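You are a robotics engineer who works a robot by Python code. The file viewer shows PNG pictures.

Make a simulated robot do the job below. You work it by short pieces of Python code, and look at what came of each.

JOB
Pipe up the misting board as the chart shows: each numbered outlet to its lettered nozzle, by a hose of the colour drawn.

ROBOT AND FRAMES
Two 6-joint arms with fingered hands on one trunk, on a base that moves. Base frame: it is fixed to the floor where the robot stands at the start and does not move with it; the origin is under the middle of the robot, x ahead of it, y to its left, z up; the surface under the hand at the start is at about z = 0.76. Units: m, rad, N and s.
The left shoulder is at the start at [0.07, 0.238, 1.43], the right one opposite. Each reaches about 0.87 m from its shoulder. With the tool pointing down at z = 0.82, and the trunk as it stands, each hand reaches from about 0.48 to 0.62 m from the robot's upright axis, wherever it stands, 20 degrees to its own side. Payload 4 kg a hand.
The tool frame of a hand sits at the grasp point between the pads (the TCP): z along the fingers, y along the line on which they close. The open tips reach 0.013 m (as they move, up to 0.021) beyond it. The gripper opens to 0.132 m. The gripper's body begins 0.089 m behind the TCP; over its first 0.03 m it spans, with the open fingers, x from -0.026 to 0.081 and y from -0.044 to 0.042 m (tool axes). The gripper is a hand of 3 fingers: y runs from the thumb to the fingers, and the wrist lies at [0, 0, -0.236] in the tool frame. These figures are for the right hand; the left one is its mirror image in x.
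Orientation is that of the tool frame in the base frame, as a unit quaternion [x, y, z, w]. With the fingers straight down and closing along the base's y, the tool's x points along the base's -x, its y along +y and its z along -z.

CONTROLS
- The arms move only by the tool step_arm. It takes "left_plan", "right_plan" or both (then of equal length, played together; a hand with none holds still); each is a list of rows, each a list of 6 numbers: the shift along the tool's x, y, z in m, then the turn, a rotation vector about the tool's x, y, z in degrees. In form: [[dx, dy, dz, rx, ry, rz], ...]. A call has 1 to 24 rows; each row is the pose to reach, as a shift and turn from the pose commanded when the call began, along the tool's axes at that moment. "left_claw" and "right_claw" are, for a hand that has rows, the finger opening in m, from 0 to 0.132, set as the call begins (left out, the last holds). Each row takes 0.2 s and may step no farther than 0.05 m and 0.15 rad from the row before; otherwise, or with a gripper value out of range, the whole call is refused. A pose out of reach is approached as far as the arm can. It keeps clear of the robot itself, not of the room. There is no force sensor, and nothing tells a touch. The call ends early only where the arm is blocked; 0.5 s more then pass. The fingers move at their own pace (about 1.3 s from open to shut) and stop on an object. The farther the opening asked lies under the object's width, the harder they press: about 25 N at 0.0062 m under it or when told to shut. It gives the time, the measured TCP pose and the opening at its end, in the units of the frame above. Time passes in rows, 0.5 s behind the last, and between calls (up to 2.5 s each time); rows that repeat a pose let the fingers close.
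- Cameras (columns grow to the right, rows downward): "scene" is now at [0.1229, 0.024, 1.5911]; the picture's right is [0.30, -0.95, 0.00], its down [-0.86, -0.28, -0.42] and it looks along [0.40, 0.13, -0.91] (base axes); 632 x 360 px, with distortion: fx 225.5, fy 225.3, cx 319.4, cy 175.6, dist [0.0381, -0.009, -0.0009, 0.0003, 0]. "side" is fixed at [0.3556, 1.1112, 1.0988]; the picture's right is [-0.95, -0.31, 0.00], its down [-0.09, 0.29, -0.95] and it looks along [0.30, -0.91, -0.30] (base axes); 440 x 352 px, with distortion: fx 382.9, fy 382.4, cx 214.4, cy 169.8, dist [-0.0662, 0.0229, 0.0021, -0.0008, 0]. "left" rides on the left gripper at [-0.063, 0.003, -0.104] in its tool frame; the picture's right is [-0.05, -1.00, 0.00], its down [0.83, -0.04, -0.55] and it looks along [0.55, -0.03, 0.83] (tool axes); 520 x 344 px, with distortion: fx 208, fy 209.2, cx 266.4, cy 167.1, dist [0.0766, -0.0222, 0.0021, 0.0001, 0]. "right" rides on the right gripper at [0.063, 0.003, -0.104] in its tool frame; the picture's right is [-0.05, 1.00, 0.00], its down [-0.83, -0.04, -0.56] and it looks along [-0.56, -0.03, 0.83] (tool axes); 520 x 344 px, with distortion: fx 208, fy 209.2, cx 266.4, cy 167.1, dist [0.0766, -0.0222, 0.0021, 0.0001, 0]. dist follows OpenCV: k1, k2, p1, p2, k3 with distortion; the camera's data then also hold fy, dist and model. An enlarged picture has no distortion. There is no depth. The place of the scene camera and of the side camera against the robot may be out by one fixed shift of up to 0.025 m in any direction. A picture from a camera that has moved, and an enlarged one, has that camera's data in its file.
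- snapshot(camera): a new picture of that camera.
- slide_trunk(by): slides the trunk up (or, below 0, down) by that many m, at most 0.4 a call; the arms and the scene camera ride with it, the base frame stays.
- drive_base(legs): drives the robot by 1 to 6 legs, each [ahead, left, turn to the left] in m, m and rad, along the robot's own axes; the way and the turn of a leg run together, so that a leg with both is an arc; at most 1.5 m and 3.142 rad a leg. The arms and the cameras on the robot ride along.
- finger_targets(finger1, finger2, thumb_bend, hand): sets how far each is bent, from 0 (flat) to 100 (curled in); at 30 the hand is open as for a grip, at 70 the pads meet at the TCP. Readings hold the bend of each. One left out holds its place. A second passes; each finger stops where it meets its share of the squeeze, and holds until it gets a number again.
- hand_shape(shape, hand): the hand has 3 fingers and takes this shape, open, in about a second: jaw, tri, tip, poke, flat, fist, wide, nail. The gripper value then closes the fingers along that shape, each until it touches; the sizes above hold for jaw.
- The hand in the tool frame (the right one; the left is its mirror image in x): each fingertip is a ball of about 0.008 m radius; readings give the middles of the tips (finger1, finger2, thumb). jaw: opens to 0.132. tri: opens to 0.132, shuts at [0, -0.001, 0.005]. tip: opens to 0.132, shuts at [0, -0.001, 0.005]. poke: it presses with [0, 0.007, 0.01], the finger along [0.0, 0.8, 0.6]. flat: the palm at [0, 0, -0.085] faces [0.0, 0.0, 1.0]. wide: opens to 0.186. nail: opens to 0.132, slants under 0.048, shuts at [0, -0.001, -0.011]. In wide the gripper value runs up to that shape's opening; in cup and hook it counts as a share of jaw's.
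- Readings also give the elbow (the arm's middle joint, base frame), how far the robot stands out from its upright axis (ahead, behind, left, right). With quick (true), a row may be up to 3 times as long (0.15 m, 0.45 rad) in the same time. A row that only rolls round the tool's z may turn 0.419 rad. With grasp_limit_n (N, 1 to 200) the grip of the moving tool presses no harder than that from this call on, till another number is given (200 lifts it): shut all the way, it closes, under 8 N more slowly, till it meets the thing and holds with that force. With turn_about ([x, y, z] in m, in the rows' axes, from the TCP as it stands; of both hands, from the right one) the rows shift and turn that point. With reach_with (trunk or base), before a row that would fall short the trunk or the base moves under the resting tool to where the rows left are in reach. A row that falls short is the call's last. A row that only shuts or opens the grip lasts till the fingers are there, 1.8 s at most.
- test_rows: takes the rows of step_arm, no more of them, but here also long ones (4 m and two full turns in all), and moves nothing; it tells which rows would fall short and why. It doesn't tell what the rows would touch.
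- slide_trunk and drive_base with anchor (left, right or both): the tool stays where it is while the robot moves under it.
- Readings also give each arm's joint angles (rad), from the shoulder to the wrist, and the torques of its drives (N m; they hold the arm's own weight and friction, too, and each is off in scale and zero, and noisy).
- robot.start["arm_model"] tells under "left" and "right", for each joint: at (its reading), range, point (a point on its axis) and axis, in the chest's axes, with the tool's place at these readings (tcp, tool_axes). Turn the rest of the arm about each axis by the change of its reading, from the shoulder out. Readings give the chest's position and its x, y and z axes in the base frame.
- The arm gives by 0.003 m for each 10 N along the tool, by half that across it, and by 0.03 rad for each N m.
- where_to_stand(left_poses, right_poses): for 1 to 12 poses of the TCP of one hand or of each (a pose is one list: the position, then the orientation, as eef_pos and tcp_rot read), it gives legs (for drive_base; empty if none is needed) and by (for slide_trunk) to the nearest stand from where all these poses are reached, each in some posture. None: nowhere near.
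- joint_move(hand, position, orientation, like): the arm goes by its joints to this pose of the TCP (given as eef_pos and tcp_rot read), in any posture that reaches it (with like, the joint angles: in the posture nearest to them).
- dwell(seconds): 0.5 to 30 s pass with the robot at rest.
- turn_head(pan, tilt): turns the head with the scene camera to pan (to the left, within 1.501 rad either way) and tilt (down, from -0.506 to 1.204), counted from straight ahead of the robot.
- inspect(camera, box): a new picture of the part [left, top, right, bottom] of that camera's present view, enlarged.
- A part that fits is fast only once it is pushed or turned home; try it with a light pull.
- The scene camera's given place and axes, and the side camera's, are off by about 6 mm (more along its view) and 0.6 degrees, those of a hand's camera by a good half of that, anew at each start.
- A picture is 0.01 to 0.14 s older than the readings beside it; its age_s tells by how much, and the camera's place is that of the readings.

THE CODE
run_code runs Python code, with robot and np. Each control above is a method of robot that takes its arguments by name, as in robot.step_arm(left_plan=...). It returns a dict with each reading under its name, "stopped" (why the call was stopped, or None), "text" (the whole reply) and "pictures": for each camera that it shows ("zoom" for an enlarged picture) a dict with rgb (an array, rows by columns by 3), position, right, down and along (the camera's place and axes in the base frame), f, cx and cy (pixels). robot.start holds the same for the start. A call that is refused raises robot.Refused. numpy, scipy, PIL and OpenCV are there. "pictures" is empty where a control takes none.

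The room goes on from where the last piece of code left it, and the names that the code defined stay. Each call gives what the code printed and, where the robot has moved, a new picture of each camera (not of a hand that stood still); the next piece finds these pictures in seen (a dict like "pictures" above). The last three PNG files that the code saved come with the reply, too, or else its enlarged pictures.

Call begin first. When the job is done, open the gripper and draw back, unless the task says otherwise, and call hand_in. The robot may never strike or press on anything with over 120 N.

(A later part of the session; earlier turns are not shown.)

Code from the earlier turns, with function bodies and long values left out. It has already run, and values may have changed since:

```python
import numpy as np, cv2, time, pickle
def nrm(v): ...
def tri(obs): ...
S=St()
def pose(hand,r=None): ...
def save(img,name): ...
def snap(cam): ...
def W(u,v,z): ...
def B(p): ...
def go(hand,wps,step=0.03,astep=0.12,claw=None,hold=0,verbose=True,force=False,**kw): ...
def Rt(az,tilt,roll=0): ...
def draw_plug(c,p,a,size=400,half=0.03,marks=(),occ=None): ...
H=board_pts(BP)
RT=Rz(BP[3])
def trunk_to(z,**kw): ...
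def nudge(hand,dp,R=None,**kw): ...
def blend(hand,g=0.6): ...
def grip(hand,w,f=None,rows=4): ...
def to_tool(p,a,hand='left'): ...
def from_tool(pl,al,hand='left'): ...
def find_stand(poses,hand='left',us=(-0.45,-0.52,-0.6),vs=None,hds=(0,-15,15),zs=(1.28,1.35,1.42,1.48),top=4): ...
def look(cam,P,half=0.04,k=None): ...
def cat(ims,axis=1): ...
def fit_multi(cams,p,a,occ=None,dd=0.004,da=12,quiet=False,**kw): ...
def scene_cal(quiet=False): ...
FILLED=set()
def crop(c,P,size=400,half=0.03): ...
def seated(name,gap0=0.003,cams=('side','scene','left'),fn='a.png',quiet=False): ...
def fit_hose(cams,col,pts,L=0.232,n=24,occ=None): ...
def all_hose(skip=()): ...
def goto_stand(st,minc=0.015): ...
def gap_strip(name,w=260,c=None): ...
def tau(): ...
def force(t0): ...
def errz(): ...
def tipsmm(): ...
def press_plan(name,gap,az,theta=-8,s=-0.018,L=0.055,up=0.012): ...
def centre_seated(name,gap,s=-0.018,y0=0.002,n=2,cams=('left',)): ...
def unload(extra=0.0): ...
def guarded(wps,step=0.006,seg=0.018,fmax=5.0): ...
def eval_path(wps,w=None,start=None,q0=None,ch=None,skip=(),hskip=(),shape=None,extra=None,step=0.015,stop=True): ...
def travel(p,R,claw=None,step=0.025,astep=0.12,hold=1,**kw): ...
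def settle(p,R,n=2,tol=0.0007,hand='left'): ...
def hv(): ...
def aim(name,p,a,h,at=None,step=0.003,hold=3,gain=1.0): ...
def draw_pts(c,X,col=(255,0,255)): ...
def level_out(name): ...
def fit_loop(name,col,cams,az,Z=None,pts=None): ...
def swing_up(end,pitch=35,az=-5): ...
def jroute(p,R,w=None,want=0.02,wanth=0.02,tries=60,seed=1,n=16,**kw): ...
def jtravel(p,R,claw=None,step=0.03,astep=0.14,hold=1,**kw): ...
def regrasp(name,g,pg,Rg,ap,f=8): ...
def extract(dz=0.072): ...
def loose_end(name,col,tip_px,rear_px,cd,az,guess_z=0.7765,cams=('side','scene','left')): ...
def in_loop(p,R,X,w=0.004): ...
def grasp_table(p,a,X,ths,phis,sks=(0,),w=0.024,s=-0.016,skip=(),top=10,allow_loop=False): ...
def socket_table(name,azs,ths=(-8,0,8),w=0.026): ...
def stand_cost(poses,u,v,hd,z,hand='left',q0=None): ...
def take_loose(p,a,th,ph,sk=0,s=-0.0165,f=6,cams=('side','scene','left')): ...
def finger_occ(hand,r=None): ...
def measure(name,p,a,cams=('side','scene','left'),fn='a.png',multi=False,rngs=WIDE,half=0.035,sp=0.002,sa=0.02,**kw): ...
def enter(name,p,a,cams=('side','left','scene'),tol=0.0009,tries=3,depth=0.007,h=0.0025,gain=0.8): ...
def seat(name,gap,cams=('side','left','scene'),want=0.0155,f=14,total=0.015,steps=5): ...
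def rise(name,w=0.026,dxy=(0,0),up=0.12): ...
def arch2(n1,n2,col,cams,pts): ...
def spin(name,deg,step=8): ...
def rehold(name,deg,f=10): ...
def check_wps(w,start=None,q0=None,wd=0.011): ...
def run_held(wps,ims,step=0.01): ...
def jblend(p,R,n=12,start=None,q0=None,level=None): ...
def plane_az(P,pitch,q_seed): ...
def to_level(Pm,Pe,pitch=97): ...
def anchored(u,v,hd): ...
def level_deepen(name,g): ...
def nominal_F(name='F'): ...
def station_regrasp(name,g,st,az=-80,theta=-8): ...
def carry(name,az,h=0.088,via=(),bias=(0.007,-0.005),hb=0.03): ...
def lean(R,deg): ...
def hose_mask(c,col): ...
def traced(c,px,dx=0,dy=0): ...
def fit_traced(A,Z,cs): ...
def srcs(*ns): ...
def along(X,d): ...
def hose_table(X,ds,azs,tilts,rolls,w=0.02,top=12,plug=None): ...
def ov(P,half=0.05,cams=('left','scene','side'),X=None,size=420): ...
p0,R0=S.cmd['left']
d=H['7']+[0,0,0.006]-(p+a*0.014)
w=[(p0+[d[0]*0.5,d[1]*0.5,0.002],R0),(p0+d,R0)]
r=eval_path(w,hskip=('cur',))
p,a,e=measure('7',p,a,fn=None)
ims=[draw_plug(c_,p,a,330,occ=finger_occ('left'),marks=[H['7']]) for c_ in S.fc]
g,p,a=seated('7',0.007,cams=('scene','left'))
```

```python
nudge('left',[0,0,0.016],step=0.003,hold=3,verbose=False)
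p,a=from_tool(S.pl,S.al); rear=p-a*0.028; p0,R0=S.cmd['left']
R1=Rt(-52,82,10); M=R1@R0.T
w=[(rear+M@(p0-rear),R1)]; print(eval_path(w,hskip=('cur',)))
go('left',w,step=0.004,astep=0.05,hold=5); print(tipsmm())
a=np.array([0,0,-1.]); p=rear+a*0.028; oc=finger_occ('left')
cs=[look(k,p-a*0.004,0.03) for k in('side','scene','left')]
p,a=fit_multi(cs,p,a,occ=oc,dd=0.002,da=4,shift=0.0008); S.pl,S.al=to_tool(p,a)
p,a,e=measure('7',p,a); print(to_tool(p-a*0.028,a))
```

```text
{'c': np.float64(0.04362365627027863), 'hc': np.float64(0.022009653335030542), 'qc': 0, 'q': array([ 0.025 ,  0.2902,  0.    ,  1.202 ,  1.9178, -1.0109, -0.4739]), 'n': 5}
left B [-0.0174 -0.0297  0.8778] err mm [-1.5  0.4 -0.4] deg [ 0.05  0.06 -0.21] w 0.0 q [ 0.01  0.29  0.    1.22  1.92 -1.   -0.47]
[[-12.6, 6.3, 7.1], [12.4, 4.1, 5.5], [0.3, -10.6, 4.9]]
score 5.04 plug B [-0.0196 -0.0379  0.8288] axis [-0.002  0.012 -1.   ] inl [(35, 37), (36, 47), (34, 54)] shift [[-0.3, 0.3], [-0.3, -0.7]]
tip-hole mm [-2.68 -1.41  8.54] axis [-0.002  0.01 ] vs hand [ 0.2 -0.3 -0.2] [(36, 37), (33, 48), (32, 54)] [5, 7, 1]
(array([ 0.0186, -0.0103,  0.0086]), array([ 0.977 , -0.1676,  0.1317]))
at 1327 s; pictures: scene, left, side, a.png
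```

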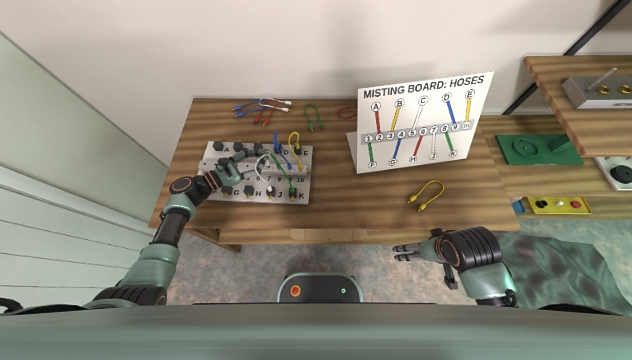

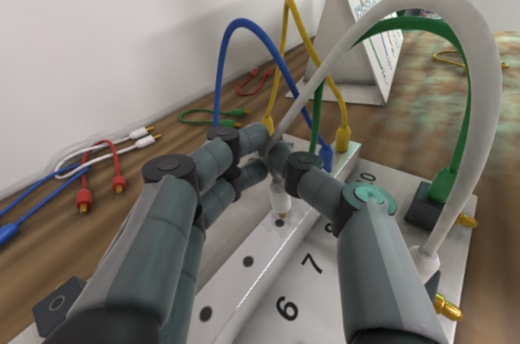

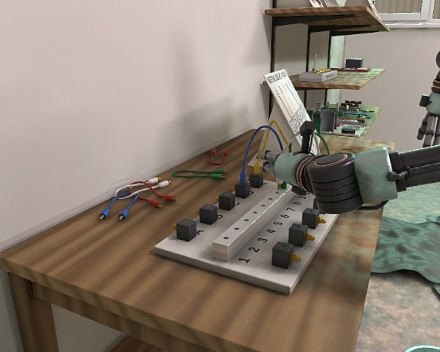

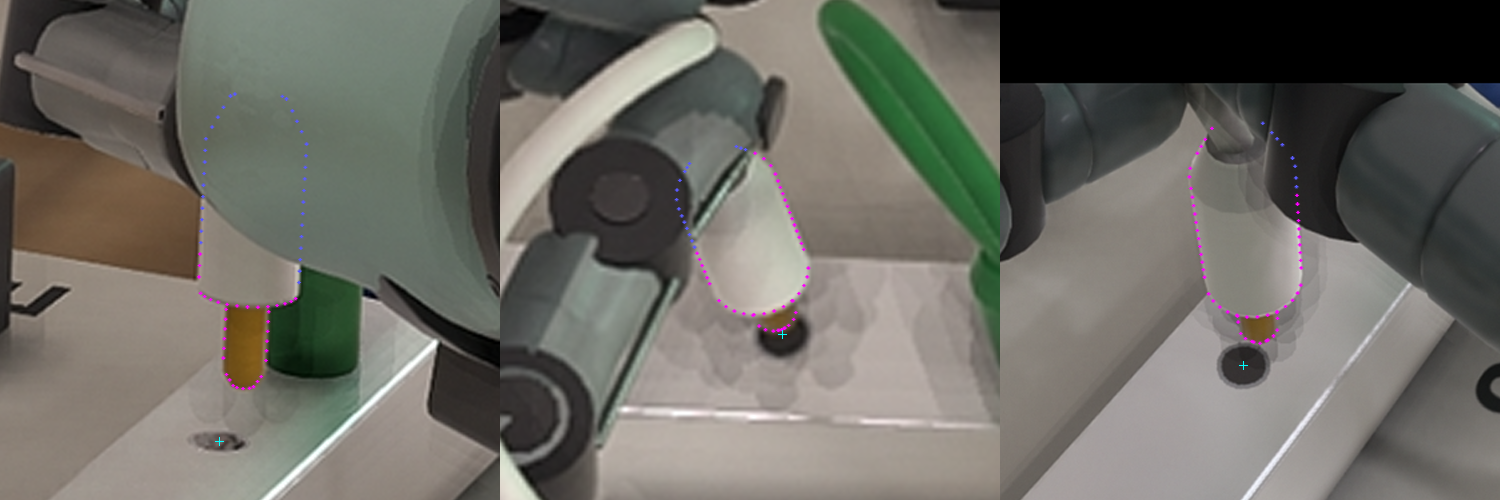

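```python
for i in range(3):
    p,a=aim('7',p,a,0.0012,gain=1 if i==0 else 0.8); p,a,e=measure('7',p,a,fn=None)
    if np.linalg.norm(e[:2])<0.0007: break
nudge('left',np.r_[-e[:2]*0.6,-e[2]-0.0035],step=0.0015,hold=3,verbose=False)
g=0.0105; ims=[]
for i in range(5):
    g,p,a=seated('7',g,cams=('side','scene','left'),fn=None); ims.append(draw_plug(S.fc[2],p,a,300,occ=finger_occ('left')))
    print('   rear in tool',np.round(to_tool(p-a*0.028,a)[0]*1000,1))
    if g<0.0072: break
    nudge('left',np.r_[np.clip(a[:2]*0.04,-0.003,0.003),-0.0015],step=0.0015,hold=3,verbose=False)
save(cat(ims),'a.png')
```

```text
tip-hole mm [ 0.74 -0.53  0.95] axis [0.002 0.01 ] vs hand [-0.2  0.6  0. ] [(26, 36), (40, 46), (35, 55)] [5, 7, 1]
tip-hole mm [-0.83  0.59  1.05] axis [-0.005  0.009] vs hand [-1.1  0.4 -0.3] [(29, 36), (43, 47), (39, 55)] [5, 7, 1]
tip-hole mm [ 0.26 -0.3   1.06] axis [-0.003  0.01 ] vs hand [-1.1  0.6 -0.4] [(28, 36), (37, 46), (37, 55)] [5, 7, 1]
7 gap mm 11.51 axis [-0.007  0.025 -1.   ] xy [ 0.4 -0.5] [(17, 26), (36, 36), (31, 46)]
   rear in tool [ 19.1 -10.7   8.1]
7 gap mm 13.61 axis [ 0.028 -0.006 -1.   ] xy [-0.2 -0. ] [(11, 21), (30, 44), (35, 51)]
   rear in tool [ 15.7 -11.4   8.2]
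7 gap mm 10.53 axis [ 0.015  0.023 -1.   ] xy [ 0.1 -0.3] [(11, 17), (34, 34), (26, 41)]
   rear in tool [ 16.5 -12.1   7.4]
7 gap mm 10.33 axis [ 0.057  0.017 -0.998] xy [-0.4 -0.2] [(7, 10), (36, 36), (26, 39)]
   rear in tool [ 14.5 -13.7   7.3]
7 gap mm 10.36 axis [ 0.015  0.027 -1.   ] xy [ 0.  -0.3] [(6, 7), (36, 37), (29, 39)]
   rear in tool [ 14.5 -14.3   6.8]
at 1337 s; pictures: scene, left, side, a.png
```

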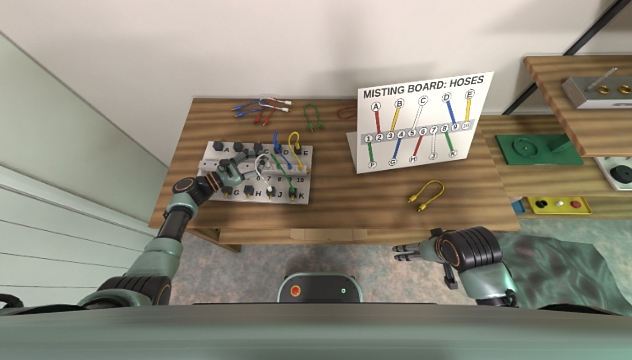

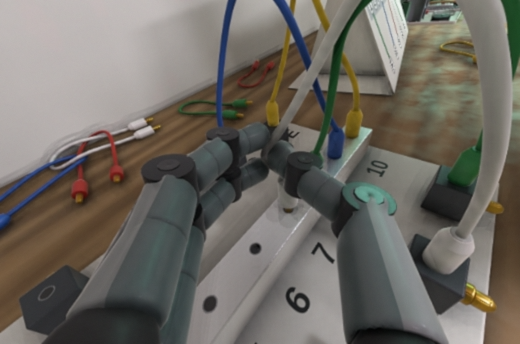

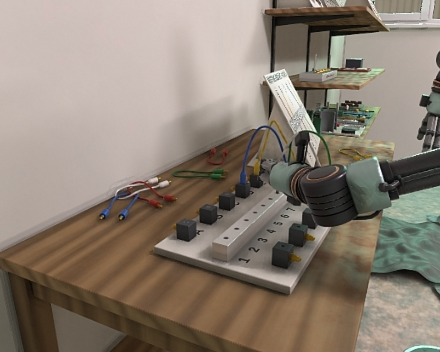

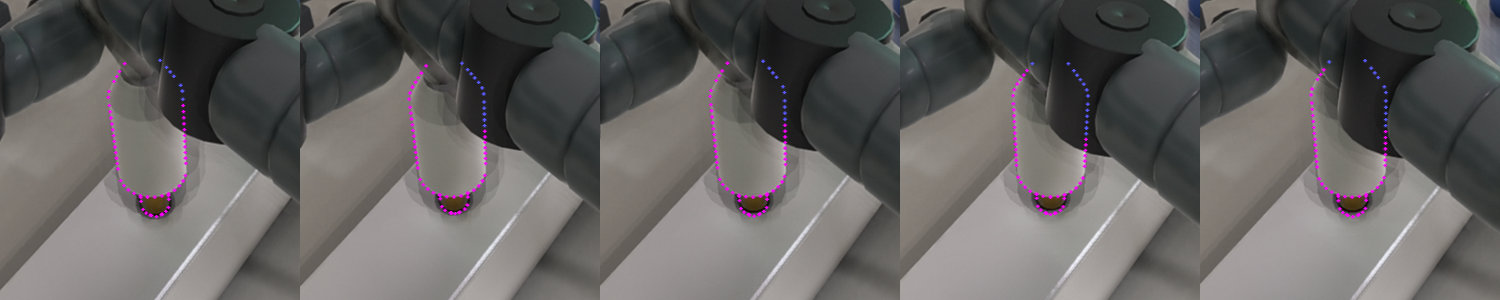

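```python
t0=tau(); ims=[]
for i in range(7):
    nudge('left',np.r_[np.clip(a[:2]*0.03,-0.002,0.002),-0.002],step=0.0015,hold=3,verbose=False)
    F=force(t0)
    g,p,a=seated('7',g,cams=('side','scene','left'),fn=None); ims.append(cat([draw_plug(S.fc[2],p,a,220,occ=finger_occ('left')),draw_plug(S.fc[1],p,a,220,occ=finger_occ('left'))],0))
    print('   rear in tool',np.round(to_tool(p-a*0.028,a)[0]*1000,1),'F',np.round(F,1),'lag',round(errz()*1000,1),tipsmm())
    if g<0.0068 or np.linalg.norm(a[:2])>0.12 or -F[2]>7: break
save(cat(ims),'a.png')
```

```text
7 gap mm 10.13 axis [ 0.032  0.033 -0.999] xy [-0.5 -0.4] [(39, 42), (21, 33)]
   rear in tool [ 10.9 -16.9   6.9] F [ 1.  -0.1 -0.8] lag 1.5 [[-12.6, 6.3, 7.1], [12.4, 4.0, 6.3], [0.3, -10.6, 4.9]]
7 gap mm 9.03 axis [-0.005  0.011 -1.   ] xy [-0.4 -0.1] [(39, 39), (8, 28)]
   rear in tool [  9.3 -16.3   6.7] F [ 0.6  1.  -0.2] lag 0.7 [[-12.6, 6.3, 7.1], [12.4, 4.0, 6.3], [0.3, -10.6, 4.9]]
7 gap mm 9.52 axis [ 0.029  0.023 -0.999] xy [-0.5 -0.3] [(39, 40), (18, 26)]
   rear in tool [  7.4 -18.5   5.1] F [ 0.6 -0.  -1.3] lag 1.5 [[-12.6, 6.3, 7.1], [12.4, 4.0, 6.3], [0.3, -10.6, 4.9]]
7 gap mm 5.14 axis [-0.014 -0.018 -1.   ] xy [0.1 0.6] [(39, 42), (11, 24)]
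   rear in tool [  8.6 -16.9   7.3] F [ 0.9 -0.1 -1.2] lag 0.4 [[-12.6, 6.3, 7.1], [12.4, 4.0, 6.3], [0.3, -10.6, 4.9]]
at 1342 s; pictures: scene, left, side, a.png
```

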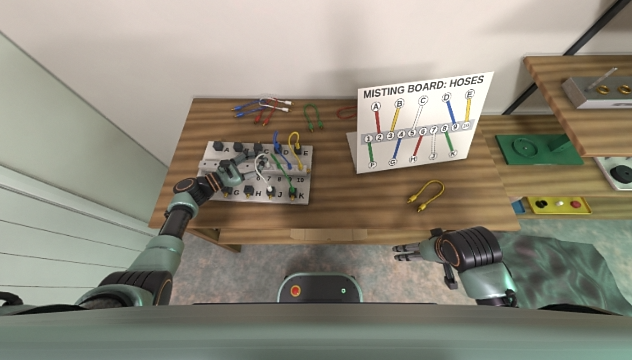

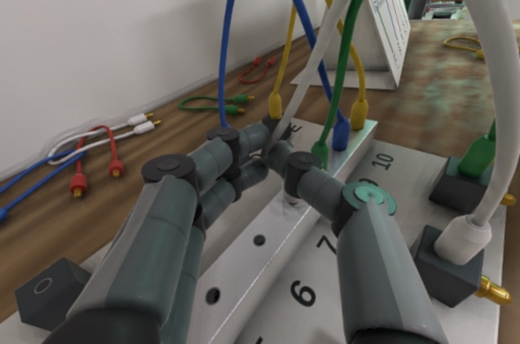

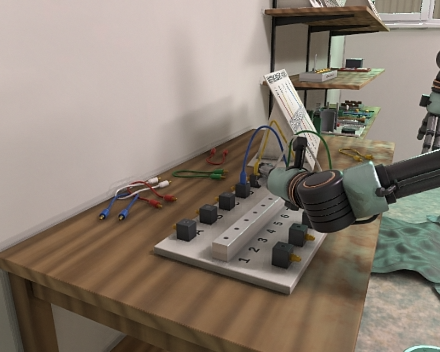

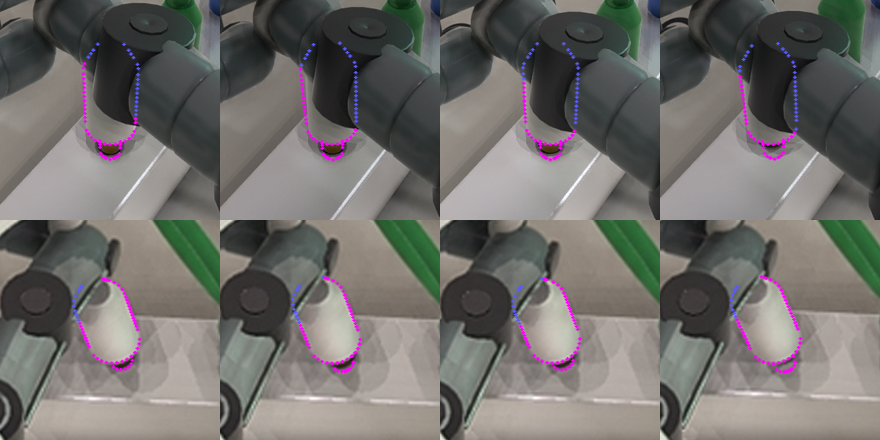

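```python
nudge('left',[0,0,-0.001],step=0.001,hold=3,verbose=False); print(force(t0))
nudge('left',[0,0,0.004],step=0.002,hold=2,verbose=False)
grip('left',0.012,rows=4); i1=hv()
nudge('left',[0,0,0.012],step=0.004,hold=2,verbose=False)
grip('left',0.026,rows=4); i2=hv()
g,p,a=seated('7',0.006,cams=('side','scene','left'),fn='a.png')
save(cat([i1,i2]),'b.png')
```

```text
[ 1.0236 -0.204  -1.7419]
grip 0.0128 [66.0, 66.0, 66.0] [[-12.4, 14.2, 5.1], [11.7, 13.7, 4.5], [0.4, -15.4, 3.8]]
grip 0.0267 [62.0, 62.0, 62.0] [[-12.2, 20.5, 5.4], [11.9, 21.5, 5.2], [0.3, -22.0, 4.1]]
7 gap mm 6.38 axis [ 0.05   0.027 -0.998] xy [-0.3  0.1] [(2, 9), (33, 35), (11, 50)]
at 1347 s; pictures: scene, left, side, a.png, b.png
```

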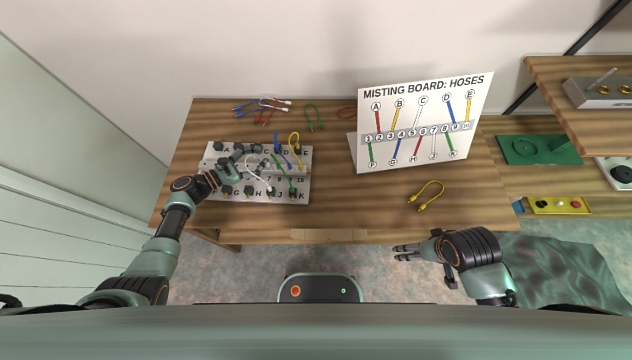

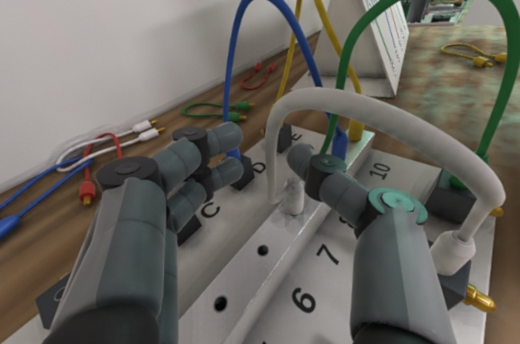

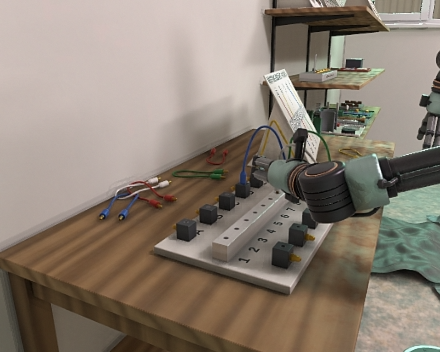

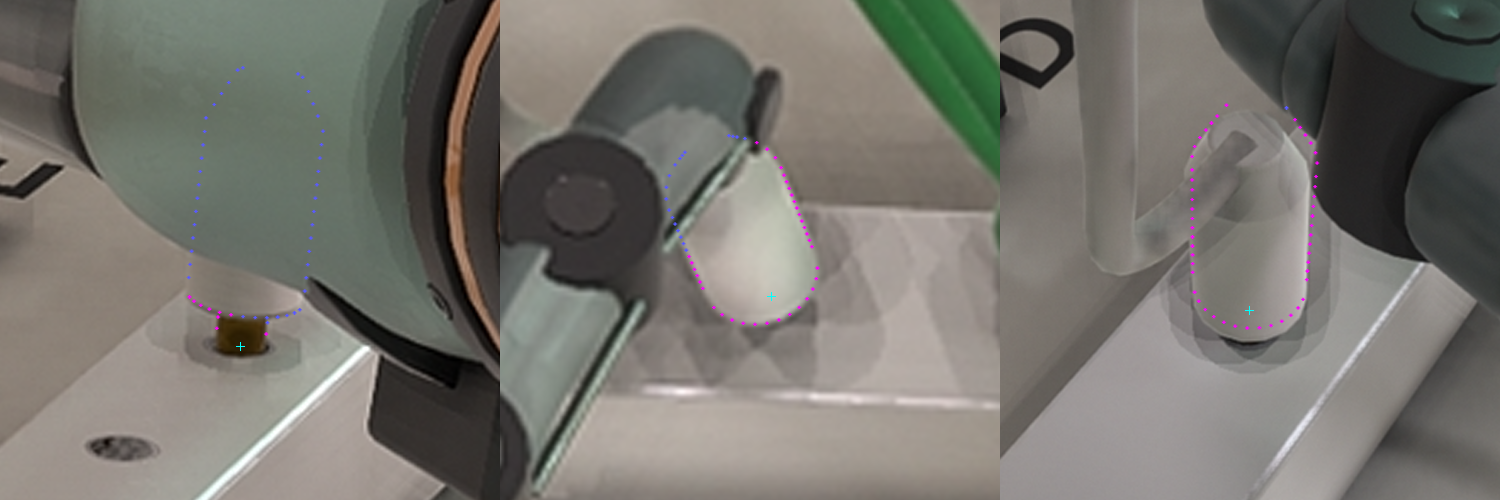

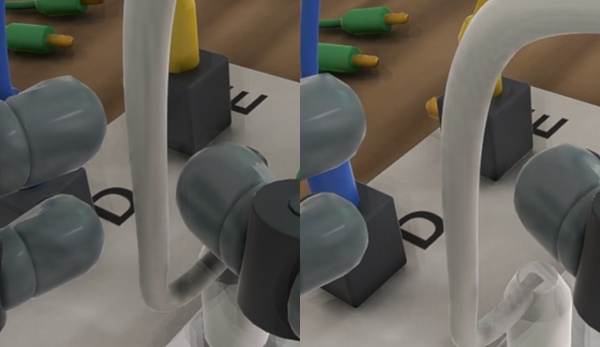

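```python
blend('left',0.5); p0,R0=S.cmd['left']; back=-nrm(R0[:,2]*[1,1,0])
print('lag',guarded((p0+back*0.04+[0,0,-0.002],R0),step=0.008,seg=0.02)); i1=snap('left')['rgb']
print('lag',guarded((p0+back*0.085+[0,0,0.004],R0),step=0.008,seg=0.023))
P=W(-0.05,-0.02,0.86)
cs_=look('scene',P,0.085); cl=look('left',P,0.08)
save(i1,'a.png'); save(cs_['rgb'],'b.png'); save(cl['rgb'],'c.png')
```

```text
lag 0.0027388957914060348
lag 0.002660022893803661
at 1352 s; pictures: scene, left, side, a.png, b.png, c.png
```

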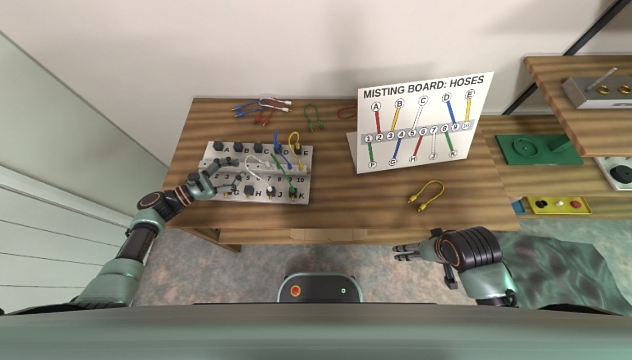

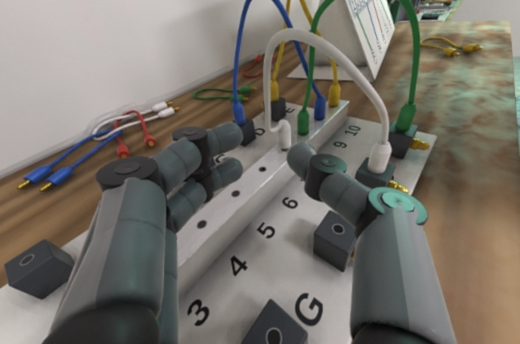

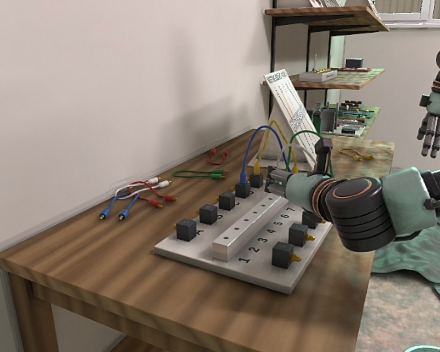

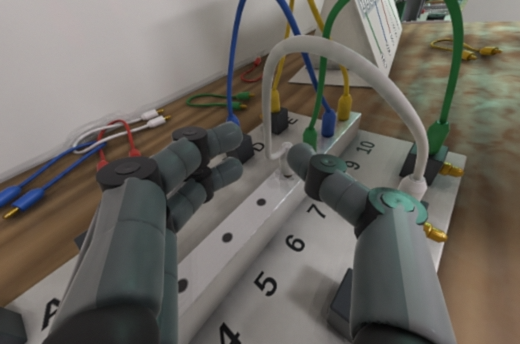

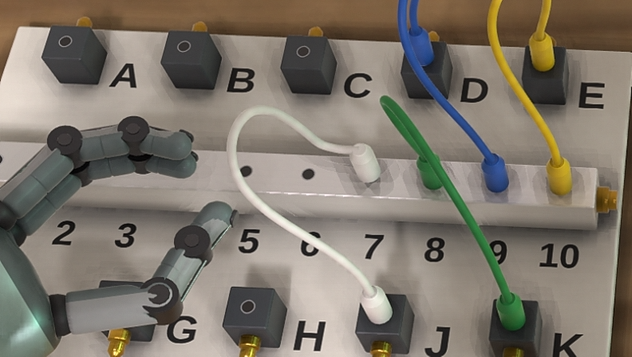

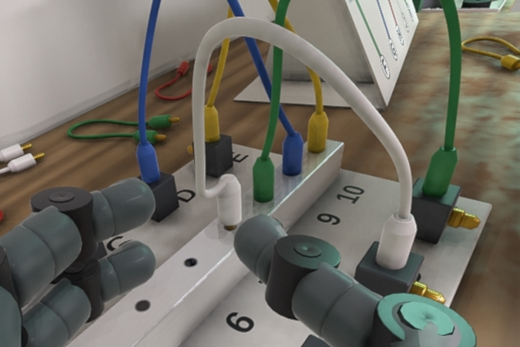

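```python
p0,R0=S.cmd['left']
go('left',[(p0+RT@np.array([-0.02,0.02,0.03]),R0),(p0+RT@np.array([-0.05,0.03,0.10]),Rt(-52,60,0))],step=0.015,hold=3)
P=W(-0.05,-0.02,0.86)
cd=look('side',P,0.075); cs_=look('scene',P,0.075); cl=look('left',P,0.075)
save(cd['rgb'],'a.png'); save(cs_['rgb'],'b.png'); save(cl['rgb'],'c.png')
```

```text
left B [-0.108   0.0753  0.9706] err mm [1.8 0.2 1. ] deg [-0.31 -0.27 -0.25] w 0.0267 q [-0.47  1.07  0.    1.91  2.03 -0.6   0.25]
at 1355 s; pictures: scene, left, side, a.png, b.png, c.png
```

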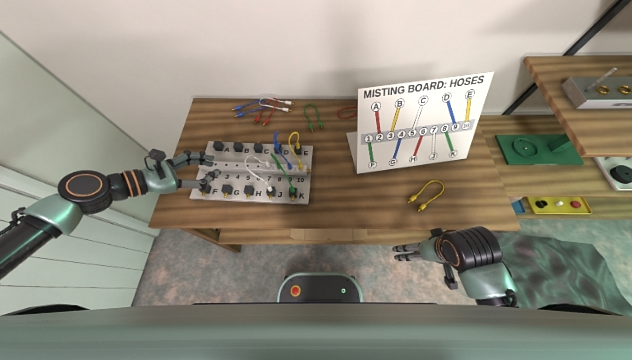

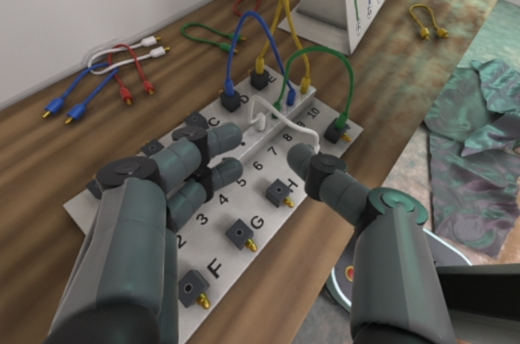

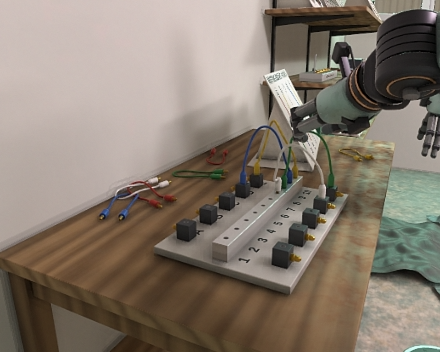

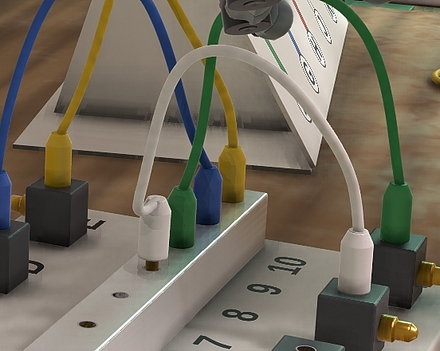

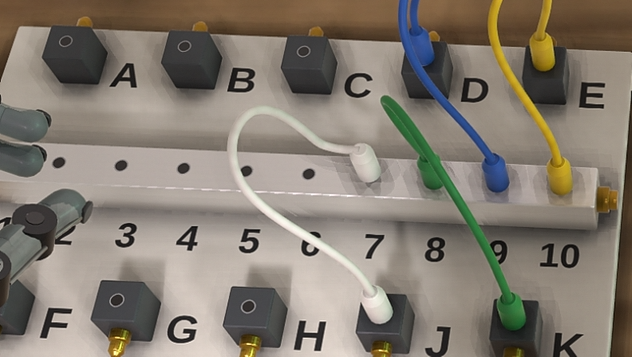

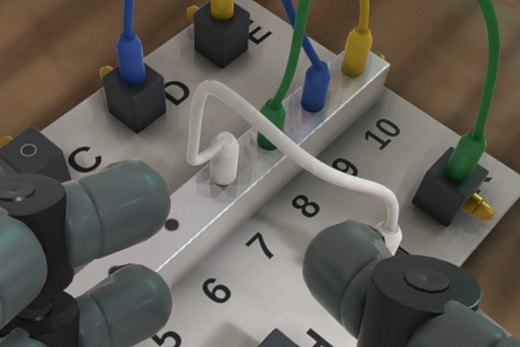

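```python
A=H['J']+[0,0,0.028]; Z=H['7']+[0,0,0.034]
t1=traced(cd,[(357,230),(355,190),(338,140),(305,95),(262,63),(220,50),(185,62),(165,95),(150,150),(141,207)])
t2=traced(cs_,[(370,288),(345,265),(300,232),(260,200),(237,165),(237,130),(260,112),(290,122),(315,141),(333,149)])
kk,er=tri([(cd,(141,208)),(cs_,(333,149)),(cl,(192,160))]); print('kink',B(kk),er,np.linalg.norm(kk-Z))
pts=[A]+[tri([(c,c['poly'][k]) for c in (t1,t2)])[0] for k in(16,32,48,64)]+[kk]
X=fit_hose([t1,t2],'white',pts,L=0.215,occ=[(np.zeros(3),0.001)]); X=np.vstack([X,np.linspace(kk,Z,5)[1:]]); HOSES['cur']=X
print(np.round(B(X[::4]),3).tolist())
save(cat([draw_pts(cd,X),draw_pts(cs_,X),draw_pts(cl,X)]),'a.png')
oth=all_hose(('cur',))
for az in range(-180,181,15):
    row=[]
    for th in(-16,-8,0,8,16):
        pg,Rg,_=press_plan('7',0.0,az,theta=th)
        row.append((th,round(clearance(pg,Rg,0.022)[0]*1000),round(hose_clear(pg,Rg,X[:-2],0.022)*1000),round(hose_clear(pg,Rg,oth,0.022)*1000)))
    print(az,row)
```

```text
kink [-0.0149 -0.0198  0.8389] [0.0016, 0.0023, 0.0031] 0.016994001571838183
[[-0.106, -0.052, 0.834], [-0.103, -0.047, 0.853], [-0.1, -0.038, 0.87], [-0.096, -0.026, 0.884], [-0.09, -0.014, 0.898], [-0.081, -0.002, 0.911], [-0.066, 0.004, 0.92], [-0.047, 0.002, 0.919], [-0.033, -0.002, 0.906], [-0.026, -0.005, 0.889], [-0.022, -0.009, 0.87], [-0.019, -0.014, 0.852], [-0.015, -0.024, 0.839]]
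-180 [(-16, 0, -12, -12), (-8, 0, -7, -3), (0, 1, -2, -12), (8, 0, -2, -10), (16, 0, -1, -9)]
-165 [(-16, -6, -2, -9), (-8, -5, -11, -13), (0, -4, -7, -11), (8, -3, -2, -7), (16, -2, -2, -5)]
-150 [(-16, -9, 6, -15), (-8, -6, -2, -6), (0, -5, -11, -4), (8, -3, -6, -2), (16, -1, 0, 1)]
-135 [(-16, -3, 10, -15), (-8, -2, 7, -8), (0, 0, -4, -3), (8, 1, -12, 4), (16, 2, -4, 6)]
-120 [(-16, 4, 13, -12), (-8, 5, 12, -8), (0, 5, 5, -3), (8, 6, -6, 9), (16, 6, -9, 12)]
-105 [(-16, 4, 12, -13), (-8, 6, 13, -6), (0, 8, 8, 3), (8, 8, -2, 9), (16, 7, -12, 16)]
-90 [(-16, 5, 9, -16), (-8, 7, 10, -3), (0, 9, 12, 11), (8, 7, 0, 16), (16, 5, -11, 21)]
-75 [(-16, 7, 6, -16), (-8, 8, 7, -6), (0, 8, 8, 7), (8, 6, 3, 15), (16, 4, -11, 21)]
-60 [(-16, 7, 3, -12), (-8, 8, 4, -7), (0, 8, 5, 3), (8, 6, 2, 7), (16, 4, -8, 18)]
-45 [(-16, 7, 0, -13), (-8, 8, 1, -12), (0, 8, 2, -4), (8, 6, -1, 3), (16, 4, -7, 16)]
-30 [(-16, 2, -1, -17), (-8, 4, 0, -7), (0, 6, 1, -9), (8, 6, 0, 2), (16, 4, -10, 9)]
-15 [(-16, -2, -1, -18), (-8, -1, 1, -10), (0, 0, -1, -9), (8, 1, -9, -6), (16, 2, -10, -1)]
0 [(-16, -2, 0, -12), (-8, -2, -3, -8), (0, -2, -10, -7), (8, -2, -9, -12), (16, -2, -8, -9)]
15 [(-16, 2, -3, -4), (-8, 1, -10, -4), (0, 0, -8, -7), (8, -1, -7, -7), (16, -2, -11, -12)]
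30 [(-16, 4, -9, 6), (-8, 6, -10, 0), (0, 6, -6, -4), (8, 4, -12, -8), (16, 2, -2, -17)]
45 [(-16, 4, -10, 16), (-8, 6, -5, 6), (0, 8, -12, -1), (8, 8, -3, -6), (16, 7, 1, -14)]
60 [(-16, 4, -6, 23), (-8, 6, -11, 13), (0, 8, -6, 2), (8, 8, 6, -6), (16, 7, 5, -13)]
75 [(-16, 4, -5, 27), (-8, 6, -10, 19), (0, 8, 2, 6), (8, 8, 9, -6), (16, 7, 8, -13)]
90 [(-16, 5, -9, 21), (-8, 7, -3, 22), (0, 9, 10, 10), (8, 7, 12, -4), (16, 5, 11, -18)]
105 [(-16, 7, -10, 16), (-8, 8, 3, 16), (0, 8, 13, 4), (8, 6, 13, -6), (16, 4, 13, -16)]
120 [(-16, 6, -7, 12), (-8, 6, 6, 8), (0, 5, 10, -4), (8, 5, 11, -12), (16, 4, 11, -13)]
135 [(-16, 2, -8, 5), (-8, 1, 5, -1), (0, 0, 6, -12), (8, -2, 7, -8), (16, -3, 8, -12)]
150 [(-16, -1, -9, -3), (-8, -3, 1, -10), (0, -5, 2, -10), (8, -6, 3, -11), (16, -9, 4, -16)]
165 [(-16, -2, -11, -10), (-8, -3, -1, -9), (0, -4, -1, -6), (8, -5, 0, -12), (16, -6, 1, -15)]
180 [(-16, 0, -12, -12), (-8, 0, -7, -3), (0, 1, -2, -12), (8, 0, -2, -10), (16, 0, -1, -9)]
at 1355 s; pictures: a.png
```

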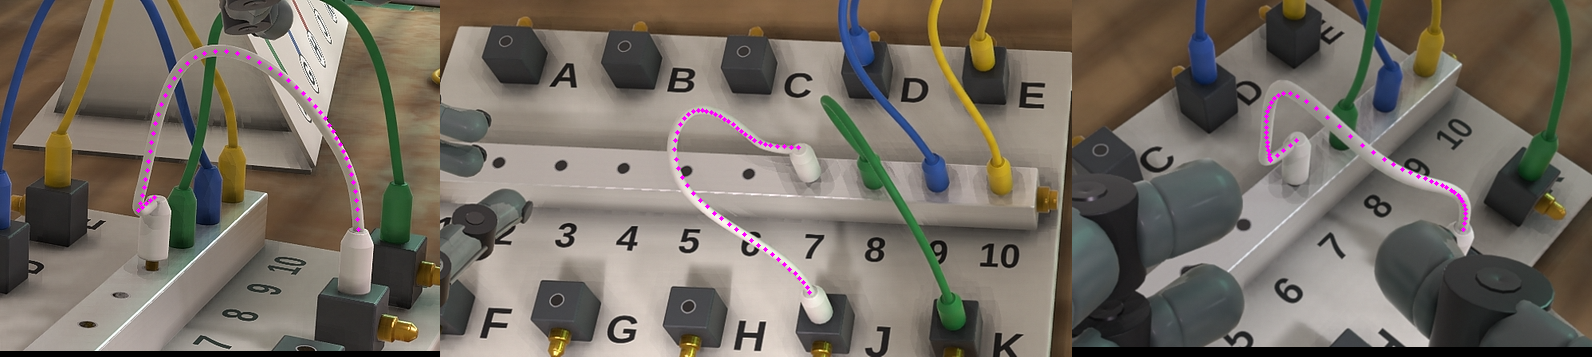

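```python
pg,Rg,ap=press_plan('7',0.0055,-90,theta=0)
top=(pg+[0,0,0.15],Rg)
pg_,Rg_,_=press_plan('7',0.0,-125,theta=0); pg__,Rg__,_=press_plan('7',0.0,-50,theta=0)
st=find_stand([top,(pg,Rg),(pg_,Rg_),(pg__,Rg__)],us=(-0.5,-0.55,-0.6),vs=(-0.22,-0.3,-0.38,-0.45),hds=(0,),zs=(1.345,1.38,1.42),top=5)
```

```text
0.37 0.04 (-0.6, -0.3, 0.0, 1.42) [ 0.63  0.04  0.    0.66  0.04 -1.29  0.62]
0.49 0.0 (-0.6, -0.38, 0.0, 1.42) [ 0.69  0.17  0.    0.53  0.14 -1.24  0.49]
0.53 0.0 (-0.55, -0.45, 0.0, 1.42) [ 0.48  0.32  0.    0.83  0.29 -1.34  0.43]
0.6 0.0 (-0.6, -0.45, 0.0, 1.38) [ 0.69  0.3   0.    0.63  0.24 -1.35  0.4 ]
0.62 0.0 (-0.5, -0.45, 0.0, 1.42) [ 0.26  0.37  0.    1.13  0.36 -1.42  0.49]
at 1355 s; pictures: none, as the robot has not moved
```

```python
print(stand_cost([top,(pg,Rg),(pg_,Rg_),(pg__,Rg__)],-0.56,-0.40,0,1.40))
trunk_to(1.40)
jtravel(W(-0.15,0.13,1.01),Rt(-30,25),claw=0.024,hold=0)
goto_stand((-0.56,-0.40,0,1.40))
travel(*top); scene_cal()
r=eval_path([(pg,Rg)],skip=('7',)); print(r)
```

```text
(np.float64(0.4723152332975064), [array([ 0.4582,  0.3315,  0.    ,  1.4426,  0.3153, -1.909 , -0.0898]), array([ 0.4438,  0.2488,  0.    ,  1.0023,  0.2264, -1.4629, -0.1798]), array([ 0.4517,  0.2474,  0.    ,  0.9723,  0.2248, -1.4413, -0.7966]), array([ 0.4496,  0.2431,  0.    ,  0.9774,  0.2212, -1.4435,  0.5159])])
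chest z 1.3972
jroute try 0 clear 174.8 hoses 114.5 qc 1.37 [-0.57  1.49  0.    2.2   1.06 -0.74  1.79]
stalled at [-0.6   1.53  0.    2.19  1.11 -0.67  1.75]
jroute try 0 clear 186.0 hoses 149.1 qc 1.53 [-0.58  1.5   0.    2.2   1.05 -0.72  1.8 ]
left B [-0.1499  0.1297  1.0094] err mm [ 0.1 -0.3 -0.6] deg [-0.04  0.03 -0.5 ] w 0.0222 q [-0.6   1.53  0.    2.21  1.04 -0.7   1.83]
base B [-0.5609 -0.3987] hd 0.66
route try 0 clear 137.4 hoses 45.1 qc 0.00 [ 0.49  0.3   0.    1.42  0.28 -1.91 -0.1 ]
left B [-0.0178 -0.0398  0.9856] err mm [ 0.9 -3.3  1.5] deg [ 0.09 -0.24  0.09] w 0.0218 q [ 0.48  0.31  0.    1.44  0.29 -1.92 -0.1 ]
holes ['2', '3', '5', '6', 'A', 'C', 'G', 'H'] rms 0.01 d [ 6.2 -7.2  7.2] [ 0.13 -0.17  0.17]
{'c': np.float64(0.013995627731415414), 'hc': np.float64(0.005841042305610123), 'qc': 0, 'q': array([ 0.474 ,  0.2398,  0.    ,  0.9647,  0.2154, -1.4533, -0.1911]), 'n': 10}
at 1368 s; pictures: scene, right, left, side, 2227_zoom.png
```

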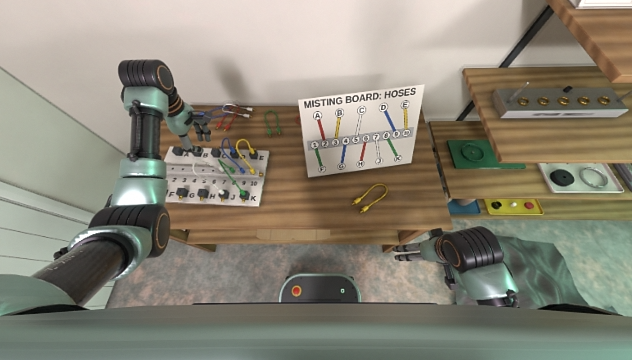

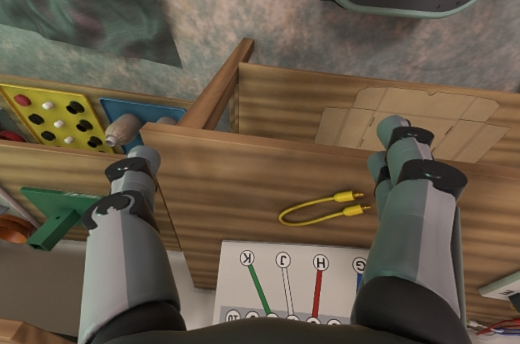

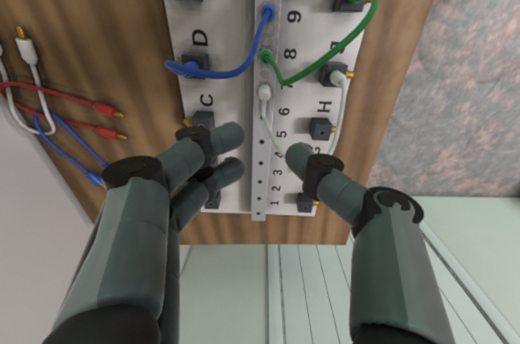

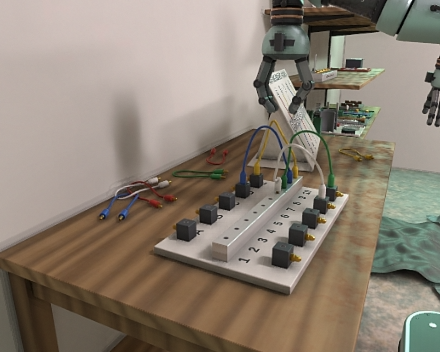

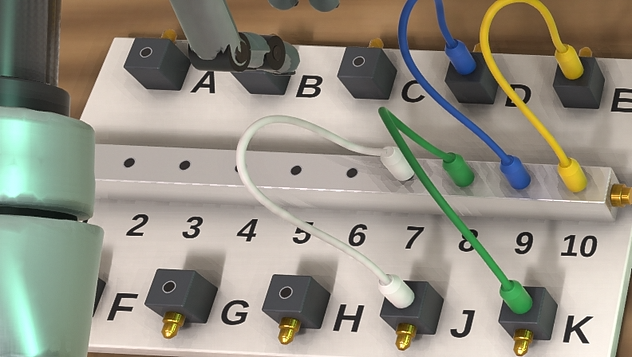

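```python
blend('left',0.8)
go('left',(pg+[0,0,0.04],Rg),step=0.015,hold=2,verbose=False); print(settle(pg+[0,0,0.04],Rg,n=1))
nudge('left',[0,0,-0.04],step=0.008,hold=3)
im=centre_seated('7',0.0055)
g,p,a=seated('7',0.005,cams=('side','left','scene'),fn=None)
save(cat([im]+[draw_plug(c_,p,a,400,occ=finger_occ('left')) for c_ in S.fc]),'a.png')
```

```text
[ 1.3364 -0.4677  0.8838]
left B [-0.0197 -0.0376  0.8325] err mm [-2.  -0.6  0.8] deg [ 0.08  0.08 -0.07] w 0.0218 q [ 0.46  0.24  0.    0.98  0.21 -1.46 -0.18]
  off [ 1.5 -0.2 -1.9] [(38, 51)]
  off [-0.   0.  -0.1] [(40, 51)]
7 gap mm 6.32 axis [ 0.024 -0.012 -1.   ] xy [-0.1  0.1] [(36, 53), (40, 51), (37, 43)]
at 1374 s; pictures: scene, left, side, a.png
```

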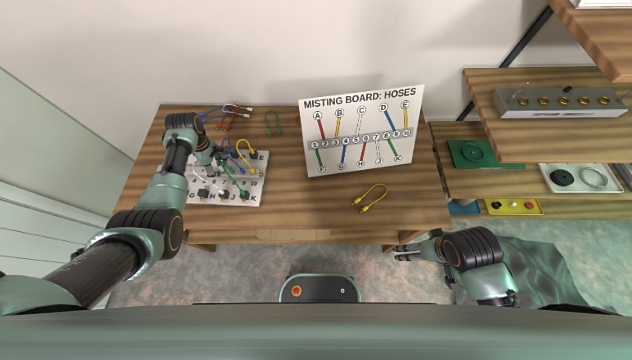

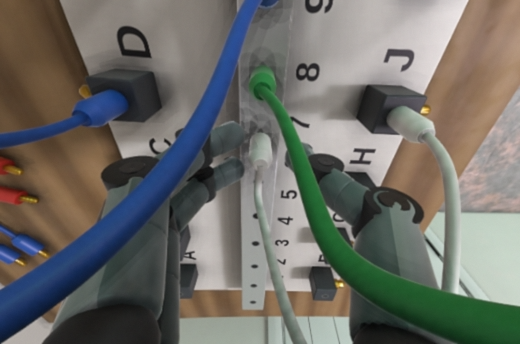

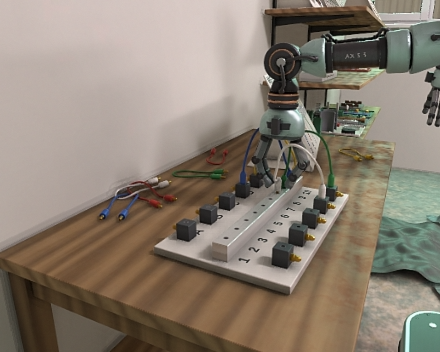

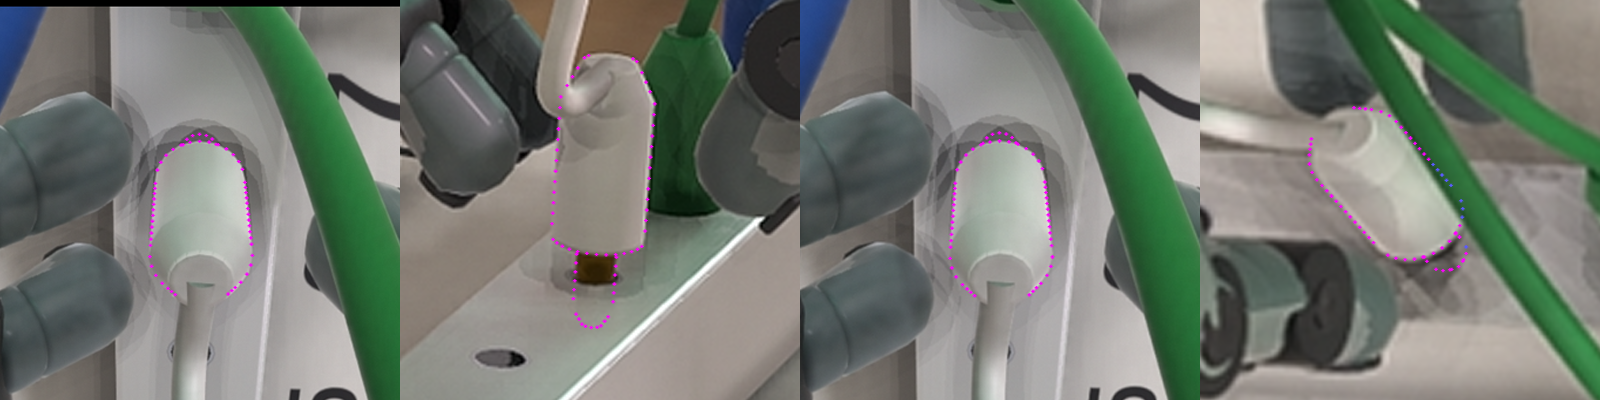

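```python
grip('left',0,f=14,rows=6)
seat('7',0.0063,total=0.018,steps=6)
```

```text
grip 0.0028 [69.0, 70.0, 69.0] [[-11.5, 9.3, 5.2], [11.9, 7.8, 4.9], [0.5, -8.2, 4.5]]
tips above top [22.6 22.9 23.3] lag 0.3
grip 0.0028 [69.0, 70.0, 69.0] [[-11.5, 9.3, 5.2], [11.9, 7.8, 4.9], [0.5, -8.2, 4.5]]
  down 1.9 mm  F [ 0.9 -0.3 -4.8] [[-11.5, 9.3, 5.2], [11.9, 7.8, 4.9], [0.5, -8.2, 4.5]]
  down 2.1 mm  F [ 2.  -0.5 -8.3] [[-11.5, 9.3, 5.2], [11.9, 7.8, 4.9], [0.5, -8.2, 4.5]]
  down 2.2 mm  F [  3.6  -0.4 -12.3] [[-11.5, 9.3, 5.2], [11.5, 8.4, 4.3], [0.3, -9.5, 3.0]]
  down 4.6 mm  F [  4.7  -1.5 -15.9] [[-11.5, 9.3, 5.2], [11.5, 8.4, 4.3], [0.3, -9.5, 3.0]]
  down 8.8 mm  F [  4.4  -0.5 -13.4] [[-11.5, 9.3, 5.2], [11.5, 8.4, 4.3], [0.3, -9.5, 3.0]]
  down 9.3 mm  F [  5.1  -0.3 -17.7] [[-12.4, 8.2, 4.8], [11.4, 7.5, 3.8], [0.3, -9.5, 3.0]]
lag 9.0 tips above top [13.7 14.8 15.4]
at 1384 s; pictures: scene, left, side, b.png
```

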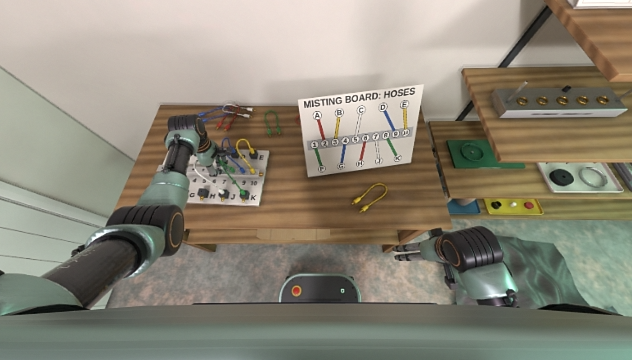

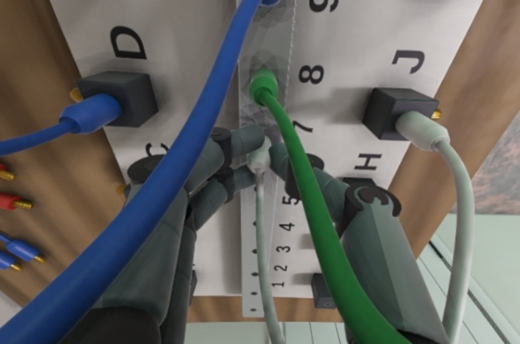

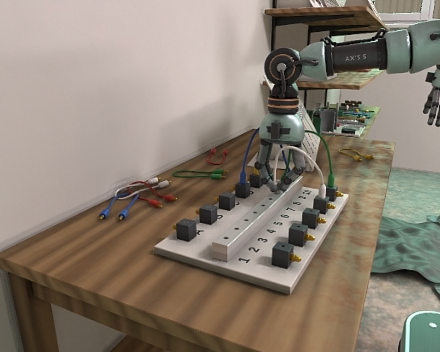

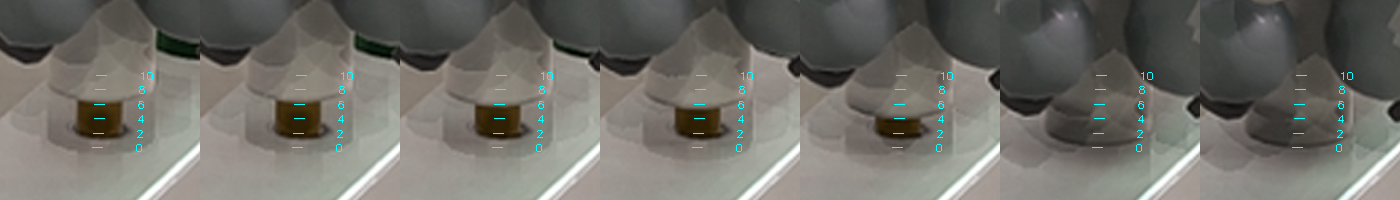

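```python
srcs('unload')
unload(); FILLED.add('7')
P=W(-0.05,-0.02,0.86); ims=[]
def shot(): return cat([crop(look('scene',P,0.075),P,380,0.075),crop(look('side',P,0.075),P,380,0.075)],0)
ims.append(shot()); spin('7',-20); ims.append(shot()); spin('7',45); ims.append(shot()); spin('7',-25); ims.append(shot())
save(cat(ims),'a.png')
```

```text
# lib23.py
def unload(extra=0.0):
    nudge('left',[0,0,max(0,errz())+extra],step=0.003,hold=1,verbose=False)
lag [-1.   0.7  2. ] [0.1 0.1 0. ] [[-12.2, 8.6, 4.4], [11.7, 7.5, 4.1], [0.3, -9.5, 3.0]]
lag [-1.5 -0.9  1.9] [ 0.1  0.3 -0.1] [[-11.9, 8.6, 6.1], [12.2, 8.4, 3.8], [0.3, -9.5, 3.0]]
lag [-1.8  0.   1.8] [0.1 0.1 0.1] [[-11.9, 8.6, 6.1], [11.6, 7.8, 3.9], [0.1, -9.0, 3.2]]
at 1393 s; pictures: scene, side, a.png
```

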